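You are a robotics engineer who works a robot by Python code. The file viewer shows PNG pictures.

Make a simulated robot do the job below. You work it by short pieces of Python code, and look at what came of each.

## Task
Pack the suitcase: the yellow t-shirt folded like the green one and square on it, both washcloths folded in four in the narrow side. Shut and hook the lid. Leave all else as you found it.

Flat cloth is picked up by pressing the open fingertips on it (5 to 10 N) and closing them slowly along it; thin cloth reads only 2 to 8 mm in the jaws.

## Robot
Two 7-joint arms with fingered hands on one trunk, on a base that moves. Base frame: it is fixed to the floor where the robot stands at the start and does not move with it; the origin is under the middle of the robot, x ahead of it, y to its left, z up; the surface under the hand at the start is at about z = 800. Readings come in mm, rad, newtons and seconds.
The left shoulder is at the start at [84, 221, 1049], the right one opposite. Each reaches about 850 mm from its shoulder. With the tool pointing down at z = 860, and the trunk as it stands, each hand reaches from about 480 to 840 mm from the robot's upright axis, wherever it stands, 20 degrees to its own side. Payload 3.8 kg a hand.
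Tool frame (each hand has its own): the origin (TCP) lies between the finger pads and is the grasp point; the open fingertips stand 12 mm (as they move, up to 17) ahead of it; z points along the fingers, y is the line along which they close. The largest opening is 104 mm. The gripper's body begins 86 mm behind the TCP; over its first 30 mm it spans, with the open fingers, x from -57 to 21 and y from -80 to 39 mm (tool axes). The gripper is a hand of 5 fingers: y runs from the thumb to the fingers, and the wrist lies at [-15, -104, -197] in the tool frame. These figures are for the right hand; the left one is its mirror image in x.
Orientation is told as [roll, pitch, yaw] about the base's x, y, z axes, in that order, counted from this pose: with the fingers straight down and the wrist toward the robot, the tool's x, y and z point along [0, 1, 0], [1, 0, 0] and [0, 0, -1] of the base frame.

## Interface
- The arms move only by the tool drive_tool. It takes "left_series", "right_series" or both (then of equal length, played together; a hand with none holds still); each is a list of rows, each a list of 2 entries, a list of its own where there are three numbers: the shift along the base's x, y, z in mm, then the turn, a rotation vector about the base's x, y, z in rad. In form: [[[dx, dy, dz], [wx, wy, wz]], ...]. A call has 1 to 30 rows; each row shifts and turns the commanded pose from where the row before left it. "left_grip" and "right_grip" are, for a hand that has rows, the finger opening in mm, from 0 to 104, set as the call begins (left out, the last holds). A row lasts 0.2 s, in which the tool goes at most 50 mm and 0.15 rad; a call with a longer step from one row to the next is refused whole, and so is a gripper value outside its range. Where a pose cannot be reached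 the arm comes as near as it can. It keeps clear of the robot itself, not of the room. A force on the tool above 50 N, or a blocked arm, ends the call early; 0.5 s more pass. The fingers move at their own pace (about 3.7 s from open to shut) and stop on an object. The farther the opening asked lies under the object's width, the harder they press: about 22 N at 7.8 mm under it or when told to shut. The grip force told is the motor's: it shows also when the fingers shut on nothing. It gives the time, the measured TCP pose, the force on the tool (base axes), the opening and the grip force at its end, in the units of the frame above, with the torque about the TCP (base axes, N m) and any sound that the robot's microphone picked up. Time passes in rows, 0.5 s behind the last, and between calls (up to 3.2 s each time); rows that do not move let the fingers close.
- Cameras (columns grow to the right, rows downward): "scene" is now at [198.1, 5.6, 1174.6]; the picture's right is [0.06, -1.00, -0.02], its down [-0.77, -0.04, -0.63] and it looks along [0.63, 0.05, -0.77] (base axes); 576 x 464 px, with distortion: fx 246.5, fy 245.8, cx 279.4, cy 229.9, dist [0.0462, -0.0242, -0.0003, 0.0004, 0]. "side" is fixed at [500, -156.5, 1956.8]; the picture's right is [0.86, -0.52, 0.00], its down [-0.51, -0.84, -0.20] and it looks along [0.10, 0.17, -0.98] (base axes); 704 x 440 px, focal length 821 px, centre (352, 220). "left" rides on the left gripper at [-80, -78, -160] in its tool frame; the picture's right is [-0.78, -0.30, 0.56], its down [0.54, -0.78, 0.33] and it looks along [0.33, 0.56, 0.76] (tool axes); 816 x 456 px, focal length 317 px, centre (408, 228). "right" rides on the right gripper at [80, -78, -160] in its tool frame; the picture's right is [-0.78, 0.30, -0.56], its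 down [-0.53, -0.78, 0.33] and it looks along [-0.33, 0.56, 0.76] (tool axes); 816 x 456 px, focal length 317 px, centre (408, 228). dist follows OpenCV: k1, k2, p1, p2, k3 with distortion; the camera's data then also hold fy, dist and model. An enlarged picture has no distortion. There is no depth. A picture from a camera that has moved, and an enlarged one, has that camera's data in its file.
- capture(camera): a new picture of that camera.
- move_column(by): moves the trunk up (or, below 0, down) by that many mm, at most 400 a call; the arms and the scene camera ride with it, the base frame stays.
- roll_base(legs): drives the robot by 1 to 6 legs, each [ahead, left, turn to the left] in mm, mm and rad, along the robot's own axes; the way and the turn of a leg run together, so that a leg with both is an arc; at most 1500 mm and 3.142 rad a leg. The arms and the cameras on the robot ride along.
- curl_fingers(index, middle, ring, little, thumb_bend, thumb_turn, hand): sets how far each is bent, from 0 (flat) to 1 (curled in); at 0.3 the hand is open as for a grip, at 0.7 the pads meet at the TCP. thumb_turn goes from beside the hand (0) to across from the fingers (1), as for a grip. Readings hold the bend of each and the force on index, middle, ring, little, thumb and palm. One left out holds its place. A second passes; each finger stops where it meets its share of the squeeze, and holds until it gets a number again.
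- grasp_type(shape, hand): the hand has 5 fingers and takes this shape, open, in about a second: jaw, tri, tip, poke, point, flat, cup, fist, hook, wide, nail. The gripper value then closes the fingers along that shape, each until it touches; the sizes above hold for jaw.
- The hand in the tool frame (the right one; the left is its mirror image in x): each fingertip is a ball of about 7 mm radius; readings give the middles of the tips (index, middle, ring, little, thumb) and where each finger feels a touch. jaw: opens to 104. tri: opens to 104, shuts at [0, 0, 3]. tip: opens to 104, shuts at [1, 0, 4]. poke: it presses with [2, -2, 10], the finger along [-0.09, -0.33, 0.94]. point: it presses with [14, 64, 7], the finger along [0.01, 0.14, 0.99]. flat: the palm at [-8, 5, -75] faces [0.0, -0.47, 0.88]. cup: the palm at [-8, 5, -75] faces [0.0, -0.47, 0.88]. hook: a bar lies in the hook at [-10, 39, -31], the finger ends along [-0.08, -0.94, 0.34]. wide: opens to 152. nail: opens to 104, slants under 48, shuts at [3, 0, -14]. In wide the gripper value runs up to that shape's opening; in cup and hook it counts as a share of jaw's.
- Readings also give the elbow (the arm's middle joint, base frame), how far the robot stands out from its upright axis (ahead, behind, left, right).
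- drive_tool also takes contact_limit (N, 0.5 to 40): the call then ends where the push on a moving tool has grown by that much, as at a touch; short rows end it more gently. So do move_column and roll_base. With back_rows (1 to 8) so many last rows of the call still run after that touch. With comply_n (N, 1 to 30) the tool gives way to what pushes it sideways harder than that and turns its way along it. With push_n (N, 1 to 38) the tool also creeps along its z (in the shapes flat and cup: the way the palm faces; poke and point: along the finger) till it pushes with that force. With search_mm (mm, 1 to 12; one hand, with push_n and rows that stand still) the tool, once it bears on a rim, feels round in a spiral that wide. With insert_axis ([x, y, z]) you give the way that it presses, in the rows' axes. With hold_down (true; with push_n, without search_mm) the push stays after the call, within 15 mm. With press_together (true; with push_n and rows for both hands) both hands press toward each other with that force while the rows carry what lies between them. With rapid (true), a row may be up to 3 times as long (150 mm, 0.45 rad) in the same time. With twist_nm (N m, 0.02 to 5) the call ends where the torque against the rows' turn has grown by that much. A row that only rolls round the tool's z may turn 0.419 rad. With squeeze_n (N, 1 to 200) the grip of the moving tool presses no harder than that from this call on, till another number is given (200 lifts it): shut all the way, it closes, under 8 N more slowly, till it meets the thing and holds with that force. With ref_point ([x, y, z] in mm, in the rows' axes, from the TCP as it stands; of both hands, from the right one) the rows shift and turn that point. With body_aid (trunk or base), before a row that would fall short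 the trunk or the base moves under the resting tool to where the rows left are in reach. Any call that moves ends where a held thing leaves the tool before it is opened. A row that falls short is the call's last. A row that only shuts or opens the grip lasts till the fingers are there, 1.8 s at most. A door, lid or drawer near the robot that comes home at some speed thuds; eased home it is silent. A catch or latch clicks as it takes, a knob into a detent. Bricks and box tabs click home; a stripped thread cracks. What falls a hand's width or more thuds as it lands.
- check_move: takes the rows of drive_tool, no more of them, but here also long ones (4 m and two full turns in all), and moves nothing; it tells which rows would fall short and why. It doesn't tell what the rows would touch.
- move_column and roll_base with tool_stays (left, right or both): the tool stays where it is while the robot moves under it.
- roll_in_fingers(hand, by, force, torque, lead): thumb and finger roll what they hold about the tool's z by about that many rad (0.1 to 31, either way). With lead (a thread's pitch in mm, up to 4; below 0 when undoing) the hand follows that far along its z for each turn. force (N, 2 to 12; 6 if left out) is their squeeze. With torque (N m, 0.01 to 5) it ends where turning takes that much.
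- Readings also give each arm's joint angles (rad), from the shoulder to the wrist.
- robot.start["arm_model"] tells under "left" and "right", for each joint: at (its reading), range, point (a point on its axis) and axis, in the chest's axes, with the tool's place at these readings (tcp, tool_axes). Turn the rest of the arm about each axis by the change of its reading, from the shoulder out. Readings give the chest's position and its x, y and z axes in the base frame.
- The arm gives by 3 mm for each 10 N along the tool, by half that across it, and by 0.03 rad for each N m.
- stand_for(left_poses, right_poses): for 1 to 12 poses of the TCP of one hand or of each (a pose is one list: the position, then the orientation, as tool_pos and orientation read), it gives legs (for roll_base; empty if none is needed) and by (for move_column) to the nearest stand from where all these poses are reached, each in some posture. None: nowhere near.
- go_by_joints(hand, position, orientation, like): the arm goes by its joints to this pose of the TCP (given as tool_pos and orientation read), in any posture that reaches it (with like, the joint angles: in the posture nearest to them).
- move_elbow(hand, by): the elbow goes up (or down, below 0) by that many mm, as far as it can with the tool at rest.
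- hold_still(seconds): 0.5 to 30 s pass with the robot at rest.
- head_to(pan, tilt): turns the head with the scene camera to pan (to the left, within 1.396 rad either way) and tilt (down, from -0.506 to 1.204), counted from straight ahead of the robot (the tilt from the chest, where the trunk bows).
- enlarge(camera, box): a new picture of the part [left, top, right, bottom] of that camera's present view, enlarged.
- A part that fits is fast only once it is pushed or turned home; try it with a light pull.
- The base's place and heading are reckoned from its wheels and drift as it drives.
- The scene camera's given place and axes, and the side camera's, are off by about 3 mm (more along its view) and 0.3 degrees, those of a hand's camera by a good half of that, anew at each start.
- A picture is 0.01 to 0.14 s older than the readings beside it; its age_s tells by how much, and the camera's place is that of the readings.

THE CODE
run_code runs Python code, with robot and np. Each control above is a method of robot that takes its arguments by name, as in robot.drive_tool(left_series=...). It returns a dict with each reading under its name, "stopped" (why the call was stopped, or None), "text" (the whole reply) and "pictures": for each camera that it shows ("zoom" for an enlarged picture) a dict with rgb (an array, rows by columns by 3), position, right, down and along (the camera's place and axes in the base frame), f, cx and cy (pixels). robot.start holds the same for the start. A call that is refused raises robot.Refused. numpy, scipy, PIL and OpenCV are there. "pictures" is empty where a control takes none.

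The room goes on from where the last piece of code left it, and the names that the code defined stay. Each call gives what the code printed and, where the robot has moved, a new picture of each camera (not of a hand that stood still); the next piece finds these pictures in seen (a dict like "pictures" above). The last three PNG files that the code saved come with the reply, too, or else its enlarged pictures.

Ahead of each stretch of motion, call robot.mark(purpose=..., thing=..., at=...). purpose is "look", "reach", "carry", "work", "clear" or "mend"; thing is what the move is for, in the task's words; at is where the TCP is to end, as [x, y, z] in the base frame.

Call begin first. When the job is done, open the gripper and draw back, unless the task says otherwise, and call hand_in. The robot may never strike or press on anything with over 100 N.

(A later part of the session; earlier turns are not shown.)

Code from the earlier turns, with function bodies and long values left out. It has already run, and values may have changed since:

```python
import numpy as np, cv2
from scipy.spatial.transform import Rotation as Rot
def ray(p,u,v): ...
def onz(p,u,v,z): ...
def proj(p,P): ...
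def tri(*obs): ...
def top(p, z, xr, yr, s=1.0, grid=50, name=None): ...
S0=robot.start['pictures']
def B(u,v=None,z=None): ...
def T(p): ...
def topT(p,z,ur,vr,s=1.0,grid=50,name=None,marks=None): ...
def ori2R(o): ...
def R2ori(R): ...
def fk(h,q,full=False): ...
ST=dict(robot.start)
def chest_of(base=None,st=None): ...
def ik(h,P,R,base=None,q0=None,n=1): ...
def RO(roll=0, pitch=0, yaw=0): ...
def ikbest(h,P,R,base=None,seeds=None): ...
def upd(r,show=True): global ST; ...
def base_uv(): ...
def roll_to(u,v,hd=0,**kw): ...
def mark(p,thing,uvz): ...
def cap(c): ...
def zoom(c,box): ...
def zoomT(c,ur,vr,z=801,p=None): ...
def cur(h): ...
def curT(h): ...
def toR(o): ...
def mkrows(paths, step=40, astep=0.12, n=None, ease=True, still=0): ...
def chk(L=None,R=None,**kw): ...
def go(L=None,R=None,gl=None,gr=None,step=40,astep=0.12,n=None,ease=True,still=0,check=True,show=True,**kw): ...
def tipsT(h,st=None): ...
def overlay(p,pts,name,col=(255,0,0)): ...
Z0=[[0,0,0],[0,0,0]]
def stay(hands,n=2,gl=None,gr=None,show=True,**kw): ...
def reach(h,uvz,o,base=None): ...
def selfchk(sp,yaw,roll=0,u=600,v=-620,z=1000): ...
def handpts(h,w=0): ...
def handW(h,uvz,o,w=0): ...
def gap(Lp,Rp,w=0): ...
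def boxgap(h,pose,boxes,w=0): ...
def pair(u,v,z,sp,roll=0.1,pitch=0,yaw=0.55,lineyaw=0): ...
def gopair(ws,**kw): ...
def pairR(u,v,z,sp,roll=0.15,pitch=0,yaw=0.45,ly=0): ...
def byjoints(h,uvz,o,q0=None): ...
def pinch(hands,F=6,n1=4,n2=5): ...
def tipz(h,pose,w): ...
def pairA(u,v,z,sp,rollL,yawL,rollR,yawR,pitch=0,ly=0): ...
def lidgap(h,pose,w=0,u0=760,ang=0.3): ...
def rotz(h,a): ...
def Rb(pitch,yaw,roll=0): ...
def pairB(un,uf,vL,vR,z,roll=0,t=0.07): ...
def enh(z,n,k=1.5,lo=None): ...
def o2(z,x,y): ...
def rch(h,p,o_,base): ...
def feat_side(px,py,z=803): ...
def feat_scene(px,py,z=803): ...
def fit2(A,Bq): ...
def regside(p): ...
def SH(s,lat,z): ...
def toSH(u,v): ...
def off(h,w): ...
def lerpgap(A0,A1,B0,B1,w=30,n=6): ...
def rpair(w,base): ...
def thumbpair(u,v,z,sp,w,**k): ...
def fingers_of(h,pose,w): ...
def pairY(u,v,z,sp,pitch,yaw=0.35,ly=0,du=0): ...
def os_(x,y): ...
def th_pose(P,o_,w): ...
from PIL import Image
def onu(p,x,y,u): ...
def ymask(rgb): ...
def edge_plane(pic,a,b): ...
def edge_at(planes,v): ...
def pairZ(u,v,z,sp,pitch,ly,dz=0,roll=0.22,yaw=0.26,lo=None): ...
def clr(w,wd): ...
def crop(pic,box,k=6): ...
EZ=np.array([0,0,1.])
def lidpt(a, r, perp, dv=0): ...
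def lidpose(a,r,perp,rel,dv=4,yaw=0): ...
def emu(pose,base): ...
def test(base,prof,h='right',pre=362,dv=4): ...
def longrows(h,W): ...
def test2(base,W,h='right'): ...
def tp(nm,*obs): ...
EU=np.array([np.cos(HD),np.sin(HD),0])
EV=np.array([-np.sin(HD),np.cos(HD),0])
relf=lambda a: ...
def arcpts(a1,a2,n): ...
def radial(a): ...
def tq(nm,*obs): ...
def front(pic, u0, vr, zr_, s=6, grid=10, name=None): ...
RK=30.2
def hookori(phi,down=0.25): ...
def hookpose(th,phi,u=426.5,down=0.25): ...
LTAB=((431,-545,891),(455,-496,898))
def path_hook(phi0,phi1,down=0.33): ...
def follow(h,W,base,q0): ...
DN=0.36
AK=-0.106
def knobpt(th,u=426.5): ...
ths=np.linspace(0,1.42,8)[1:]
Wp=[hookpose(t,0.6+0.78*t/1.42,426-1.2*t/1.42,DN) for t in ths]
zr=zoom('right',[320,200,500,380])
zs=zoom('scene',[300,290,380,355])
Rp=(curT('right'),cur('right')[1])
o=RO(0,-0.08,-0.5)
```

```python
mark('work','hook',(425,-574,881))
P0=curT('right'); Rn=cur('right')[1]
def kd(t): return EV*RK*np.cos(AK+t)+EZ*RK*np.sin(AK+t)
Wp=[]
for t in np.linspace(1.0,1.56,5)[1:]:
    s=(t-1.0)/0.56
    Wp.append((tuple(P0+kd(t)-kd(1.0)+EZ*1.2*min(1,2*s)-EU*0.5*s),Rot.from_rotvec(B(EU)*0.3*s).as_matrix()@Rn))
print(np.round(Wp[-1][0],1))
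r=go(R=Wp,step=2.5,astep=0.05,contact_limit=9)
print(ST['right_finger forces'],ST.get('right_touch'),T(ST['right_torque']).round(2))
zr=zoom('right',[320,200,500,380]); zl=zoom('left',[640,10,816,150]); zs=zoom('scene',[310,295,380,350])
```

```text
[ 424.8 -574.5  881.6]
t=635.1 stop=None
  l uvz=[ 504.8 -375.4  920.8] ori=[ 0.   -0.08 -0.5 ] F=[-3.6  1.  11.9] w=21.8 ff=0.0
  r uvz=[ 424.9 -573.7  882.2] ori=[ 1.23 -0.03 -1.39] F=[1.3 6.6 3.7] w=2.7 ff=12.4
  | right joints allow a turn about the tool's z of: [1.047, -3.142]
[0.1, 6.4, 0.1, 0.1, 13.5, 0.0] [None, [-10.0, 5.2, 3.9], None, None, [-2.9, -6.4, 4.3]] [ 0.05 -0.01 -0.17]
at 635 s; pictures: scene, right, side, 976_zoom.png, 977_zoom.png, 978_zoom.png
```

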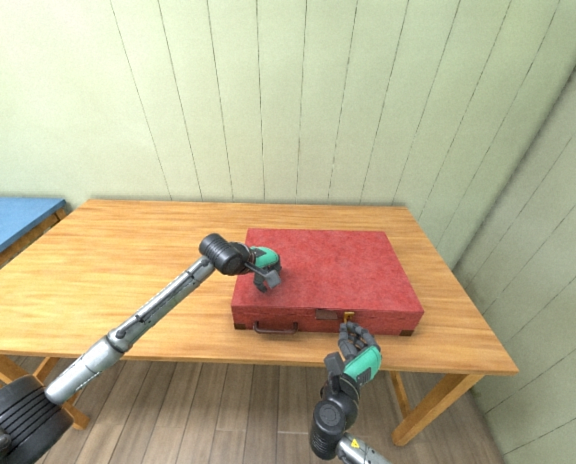

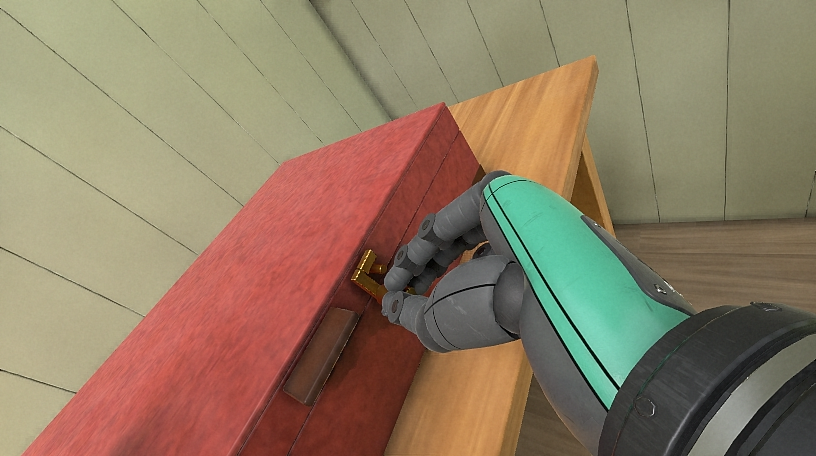

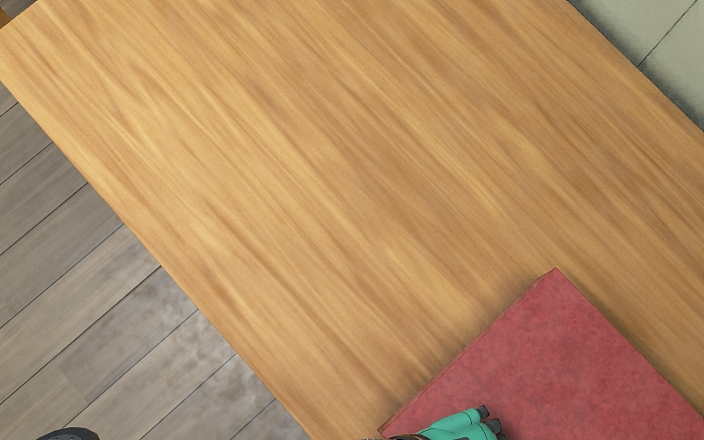

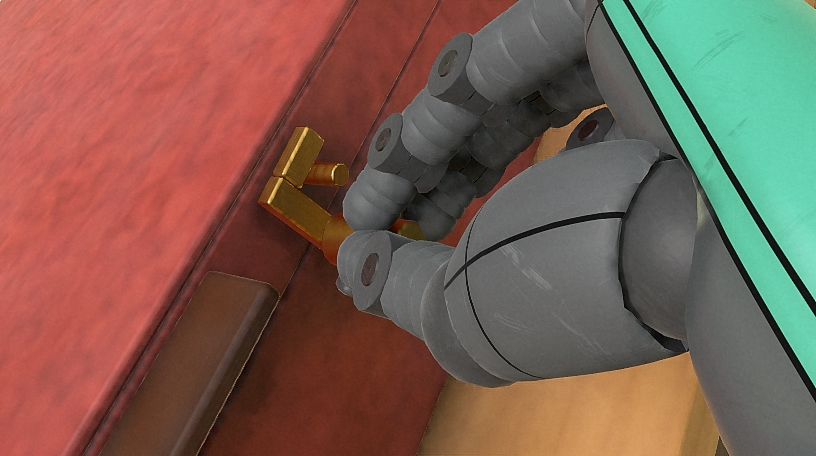

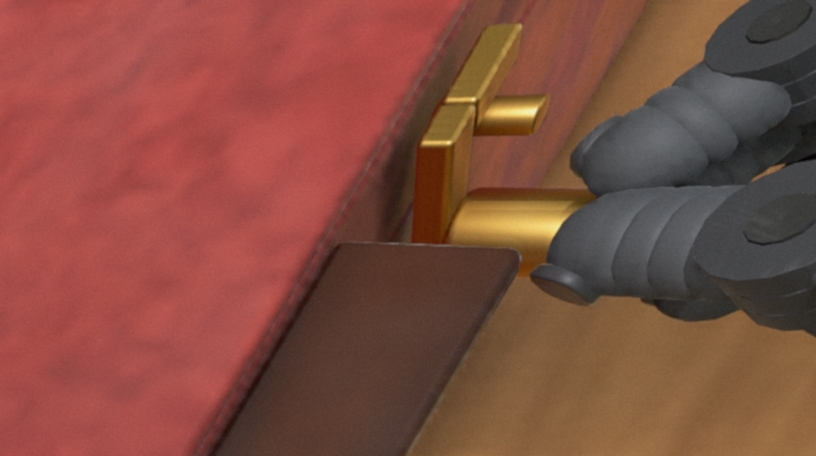

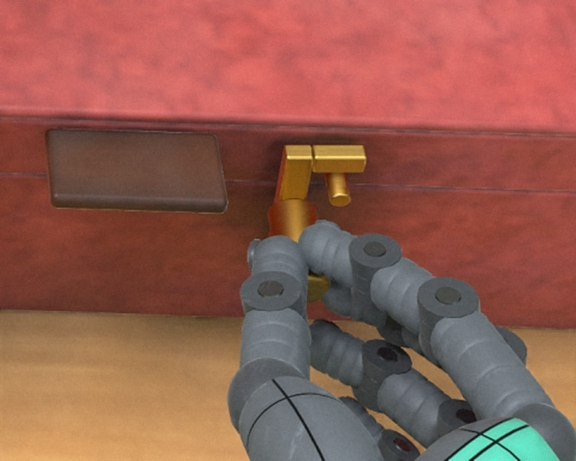

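```python
print(r['text'])
a=front(zr,445,(-610,-530),(850,915),s=8); b=front(zs,445,(-605,-525),(850,915),s=8)
Image.fromarray(np.hstack([a,b])).save('t1.png')
```

```text
clock: 635.1
left_tool_pos: [565.8, -275.0, 920.8]
left_orientation: [0.002, -0.079, -0.318]
left_contact_force: [-3.7, 0.3, 11.9]
left_still pressing with: 14
left_torque: [0.09, 0.16, 0.03]
left_gripper_width: 21.8
left_finger_force: 0.0
left_shape: jaw
left_bend: [0.63, 0.62, 0.62, 0.62, 0.61, 1.0]
left_finger forces: [0.0, 0.0, 0.0, 0.0, 12.0, 0.1]
left_fingertips: [[-6.1, 17.2, 4.1], [11.4, 17.6, 4.2], [27.2, 18.0, 0.5], [42.6, 19.7, -11.6], [0.4, -17.9, 1.6]]
left_touch: [-, -, -, -, [-4.2, -21.3, 10.9]]
left_joint angles: [0.534, 0.436, -0.688, 1.745, 0.511, -1.136, 0.213]
left_elbow: [170.1, -81.1, 1041.7]
right_tool_pos: [524.2, -484.7, 882.2]
right_orientation: [1.23, -0.03, -1.206]
right_contact_force: [0.1, 6.7, 3.7]
right_torque: [0.05, 0.0, -0.17]
right_gripper_width: 2.7
right_finger_force: 12.4
right_shape: jaw
right_bend: [0.72, 0.68, 0.71, 0.71, 0.7, 1.0]
right_finger forces: [0.1, 6.4, 0.1, 0.1, 13.5, 0.0]
right_fingertips: [[6.0, 3.2, 1.9], [-12.1, 9.9, 4.4], [-28.2, 4.0, 0.3], [-43.5, 5.7, -11.5], [-0.3, -9.5, 2.7]]
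right_touch: [-, [-10.0, 5.2, 3.9], -, -, [-2.9, -6.4, 4.3]]
right_joint angles: [0.066, 0.468, -0.974, 1.819, -1.042, -1.48, 3.014]
right_elbow: [183.1, -750.0, 999.9]
right joints allow a turn about the tool's z of: [1.047, -3.142]
trunk travel left (down, up): [-343.0, 114.0]
robot x, y, heading: [67.5, -433.8, 0.205]
stands out: [580.0, 390.0, 400.0, 400.0]
chest position: [49.0, -439.5, 1271.9]
chest axes: [[0.9778, 0.2069, -0.0341], [-0.2071, 0.9783, -0.0009], [0.0332, 0.0079, 0.9994]]
head pan, tilt: [0.063, 0.623]
at 635 s; pictures: t1.png
```

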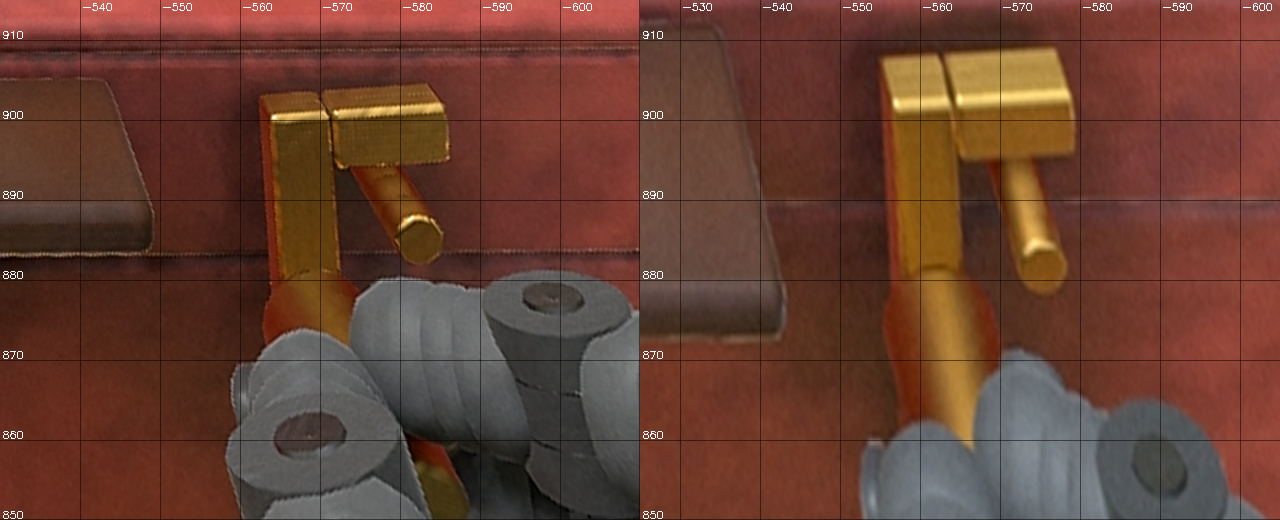

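```python
P0=curT('right')
r=go(R=[(tuple(P0-EV*7+EZ*1.0),None)],step=1.2,contact_limit=6)
print(ST['right_finger forces'],ST.get('right_touch'))
zr=zoom('right',[320,200,500,380]); zs=zoom('scene',[310,295,380,350])
a=front(zr,445,(-610,-530),(850,915),s=8); b=front(zs,445,(-605,-525),(850,915),s=8)
Image.fromarray(np.hstack([a,b])).save('t1.png')
```

```text
t=636.9 stop=None
  l uvz=[ 504.8 -375.5  921.5] ori=[ 0.   -0.08 -0.5 ] F=[-3.7  0.2 14. ] w=19.2 ff=0.1
  r uvz=[ 425.  -578.1  884.2] ori=[ 1.23 -0.03 -1.39] F=[1.6 9.3 5.9] w=3.8 ff=11.9
  | right joints allow a turn about the tool's z of: [1.222, -3.142]
[0.1, 3.6, 0.0, 0.1, 13.0, 0.0] [None, [-10.5, 2.8, 4.1], None, None, [-4.2, -6.8, 4.5]]
at 637 s; pictures: scene, right, side, t1.png
```

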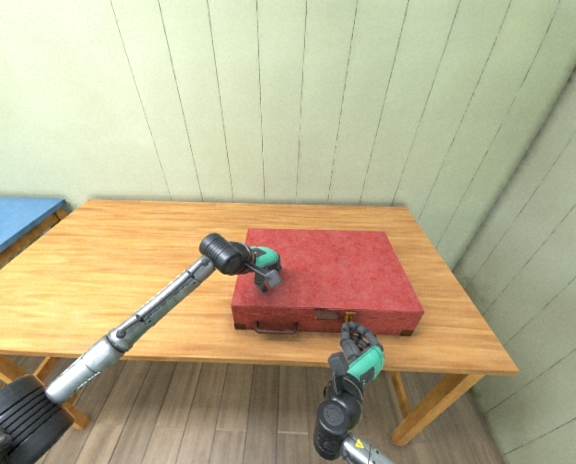

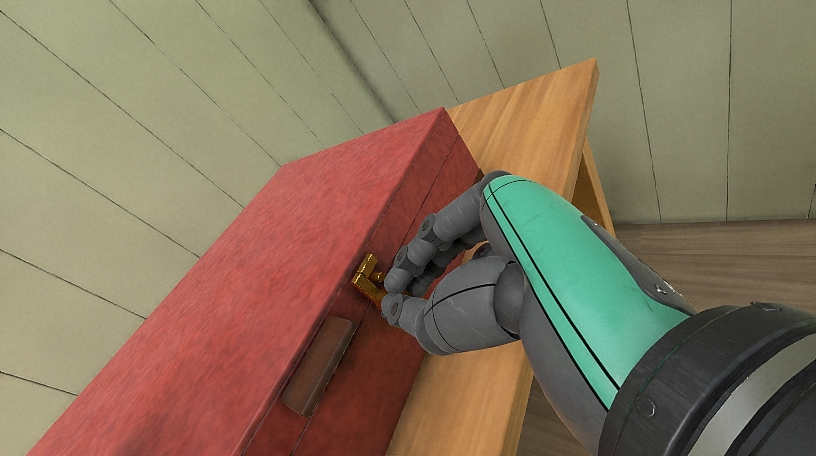

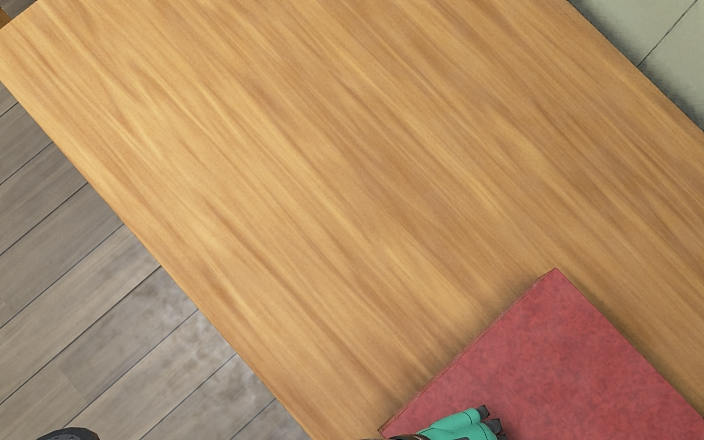

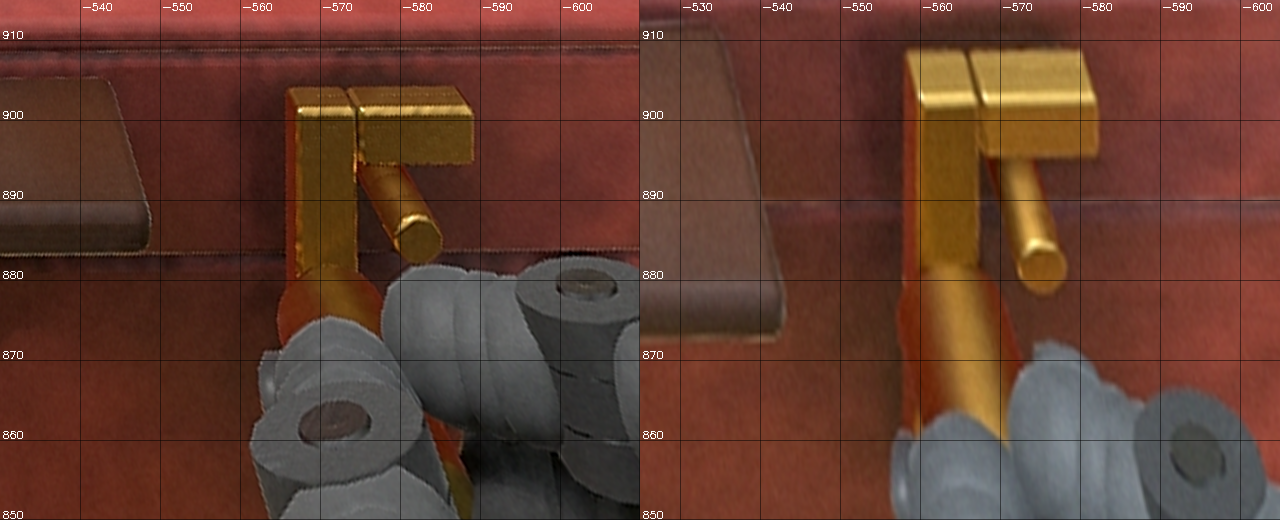

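```python
mark('clear','hook',(375,-640,965))
P0=curT('right')
rows=mkrows({'right':[(tuple(P0-EU*30+EV*3+EZ*3),None)]},14,0.1); rows['right_series']=[Z0]*3+rows['right_series']
t=robot.check_move(**rows)['text']; print(t.split('\n')[0]); assert 'every row' in t
r=upd(robot.drive_tool(**rows,right_grip=24))
zr=zoom('right',[300,190,460,340])
Lw=[((500,-368,965),None),((440,-250,1040),RO(0,-0.35,-0.4))]; Rw=[((385,-600,925),hookori(1.1,0.5)),((385,-660,1010),RO(0,-0.7,0.15))]
L0=(curT('left'),cur('left')[1]); R0_=(curT('right'),cur('right')[1])
print(lerpgap(L0,(Lw[0][0],L0[1]),R0_,Rw[0],60),lerpgap((Lw[0][0],L0[1]),Lw[1],Rw[0],Rw[1],60))
CASE=((453,-745,800),(770,-280,908)); KN=((417,-580,866),(455,-563,903))
print([boxgap('right',w,[CASE,KN,LTAB],70) for w in Rw])
chk(L=Lw,R=Rw,step=30)
```

```text
every row is in reach
t=641.7 stop=None
  l uvz=[ 505.  -375.6  921.4] ori=[ 0.   -0.08 -0.5 ] F=[-4.4  2.1 13.9] w=19.3 ff=0.2
  r uvz=[ 394.6 -579.8  883.9] ori=[ 1.22 -0.03 -1.4 ] F=[0.4 1.1 0.8] w=24.1 ff=0.1
  | right joints allow a turn about the tool's z of: [1.047, -3.142]
[131.4, 129.7, 128.7, 128.5, 129.1, 130.6] [130.6, 152.5, 181.6, 216.6, 256.0, 298.6]
[[55.1, 32.4, 49.7], [113.9, 122.4, 155.9]]
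rows 15 every row is in reach
at 642 s; pictures: scene, right, side, 987_zoom.png
```

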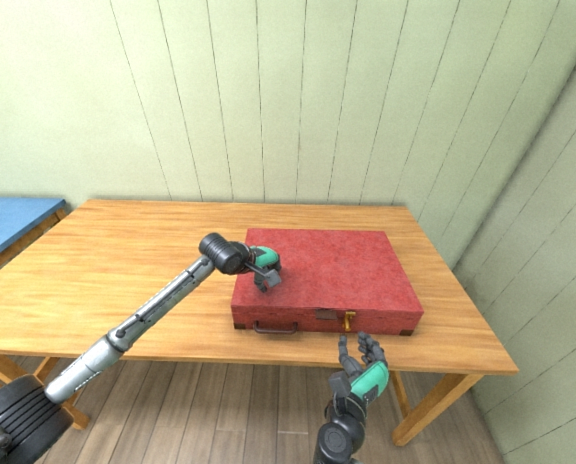

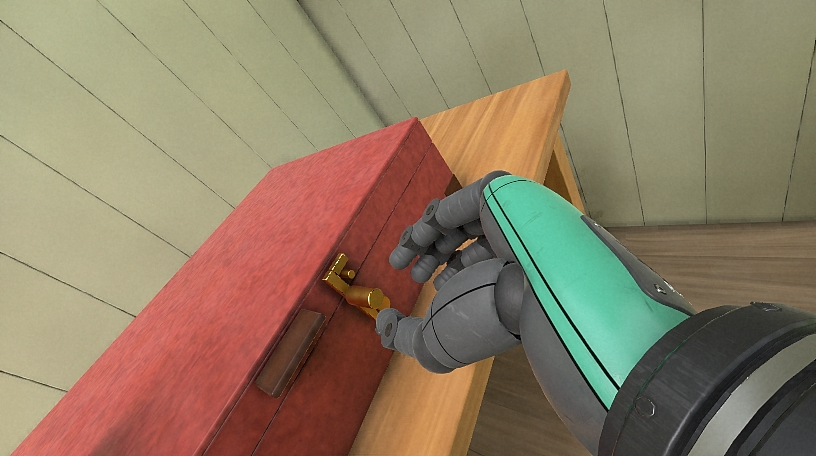

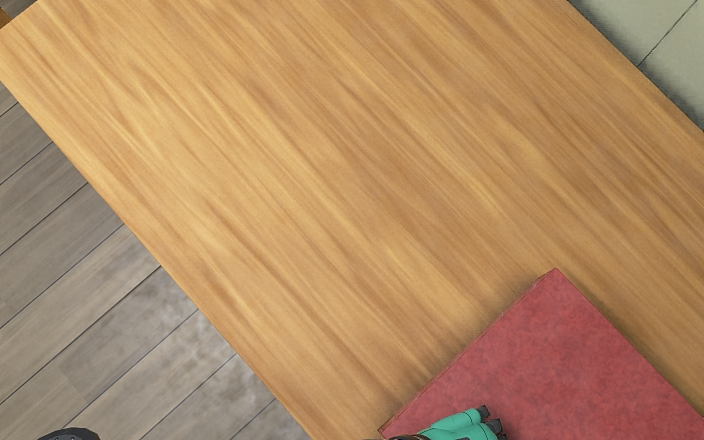

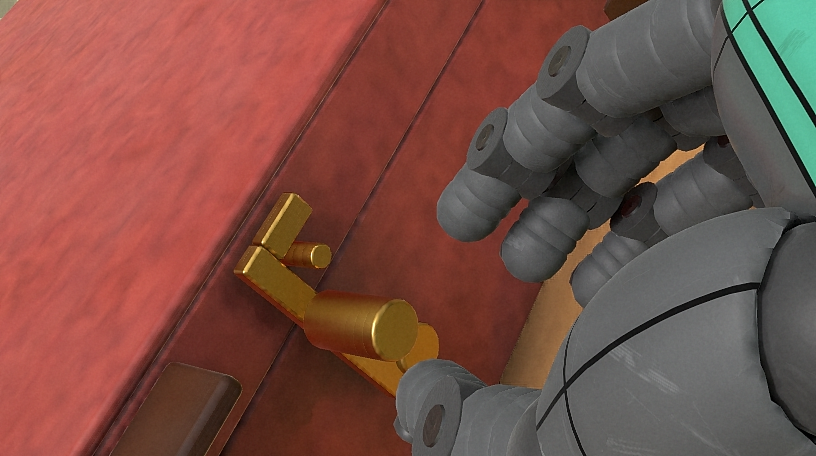

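```python
mark('clear','suitcase',(385,-660,1010))
r=go(L=Lw,R=Rw,gl=80,gr=80,step=30)
zs=zoom('scene',[300,295,380,350]); a=front(zs,445,(-610,-490),(820,920),s=6,name='t1.png')
Image.fromarray(zs['rgb']).save('t2.png')
Image.fromarray(np.hstack([np.array(Image.fromarray(S0['scene']['rgb'])) if isinstance(S0,dict) and 'scene' in S0 else S0['rgb'],cap('scene')['rgb']])).save('t3.png')
```

```text
t=645.9 stop=None
  l uvz=[ 440.4 -250.5 1030.9] ori=[-0.01 -0.35 -0.39] F=[-0.2 -0.3  0. ] w=80.4 ff=0.0
  r uvz=[ 386.6 -661.2 1008.3] ori=[-0.   -0.7   0.16] F=[-0.3  1.2  0.1] w=80.6 ff=0.0
  | left joints allow a turn about the tool's z of: [3.665, -1.745]
  | right joints allow a turn about the tool's z of: [0.0, -0.873]
at 646 s; pictures: scene, right, left, side, t1.png, t2.png, t3.png
```

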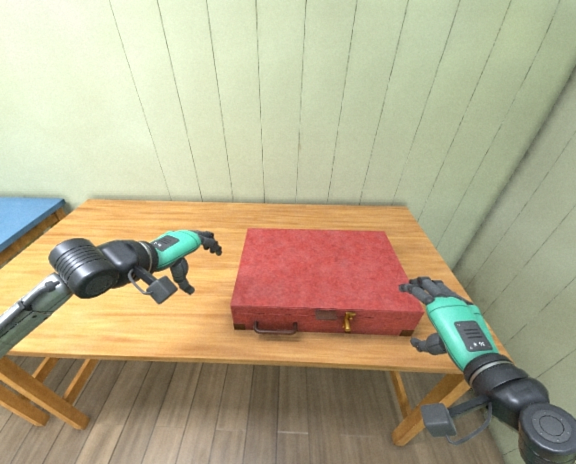

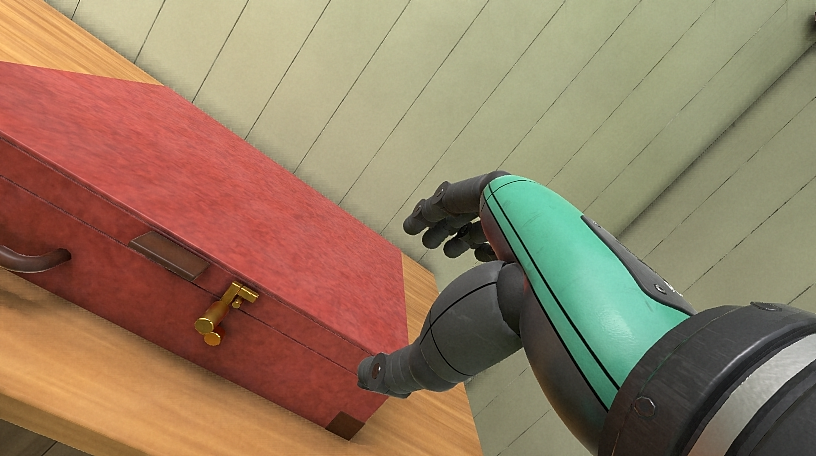

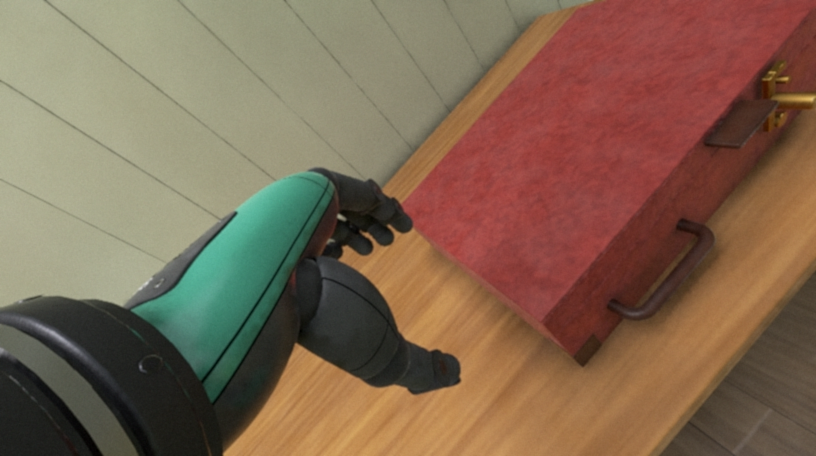

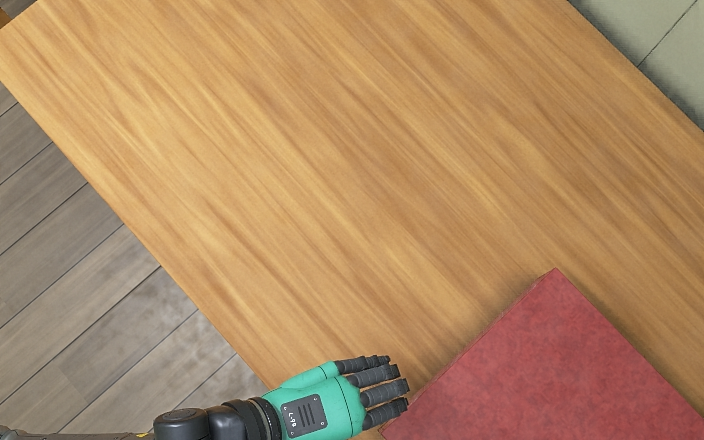

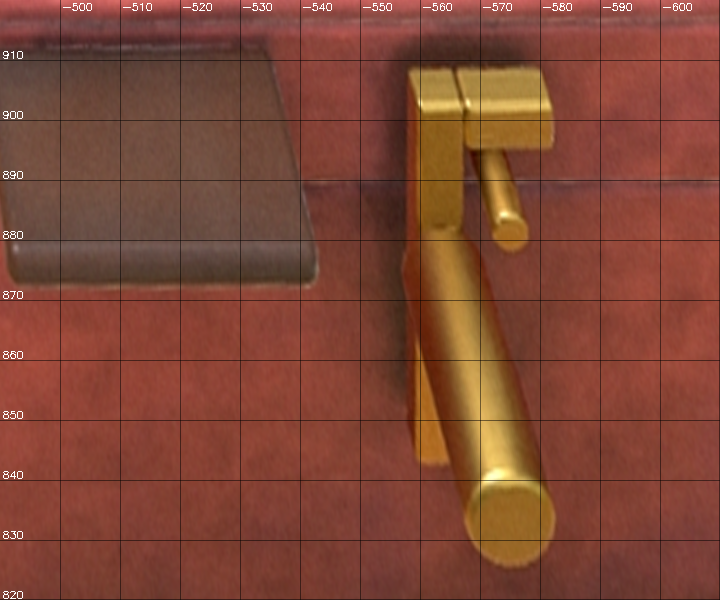

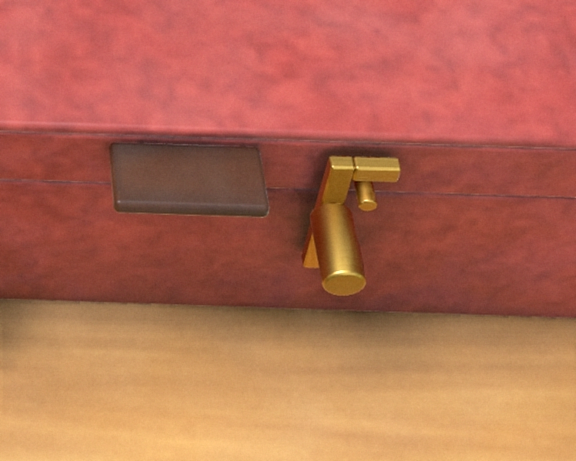

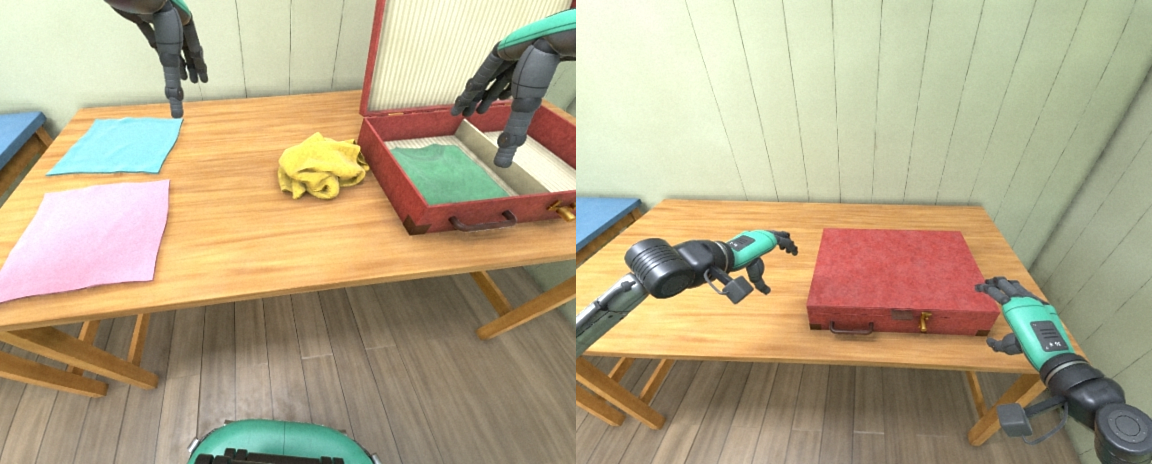

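Request:
hand_in()

```text
Handed in.
```

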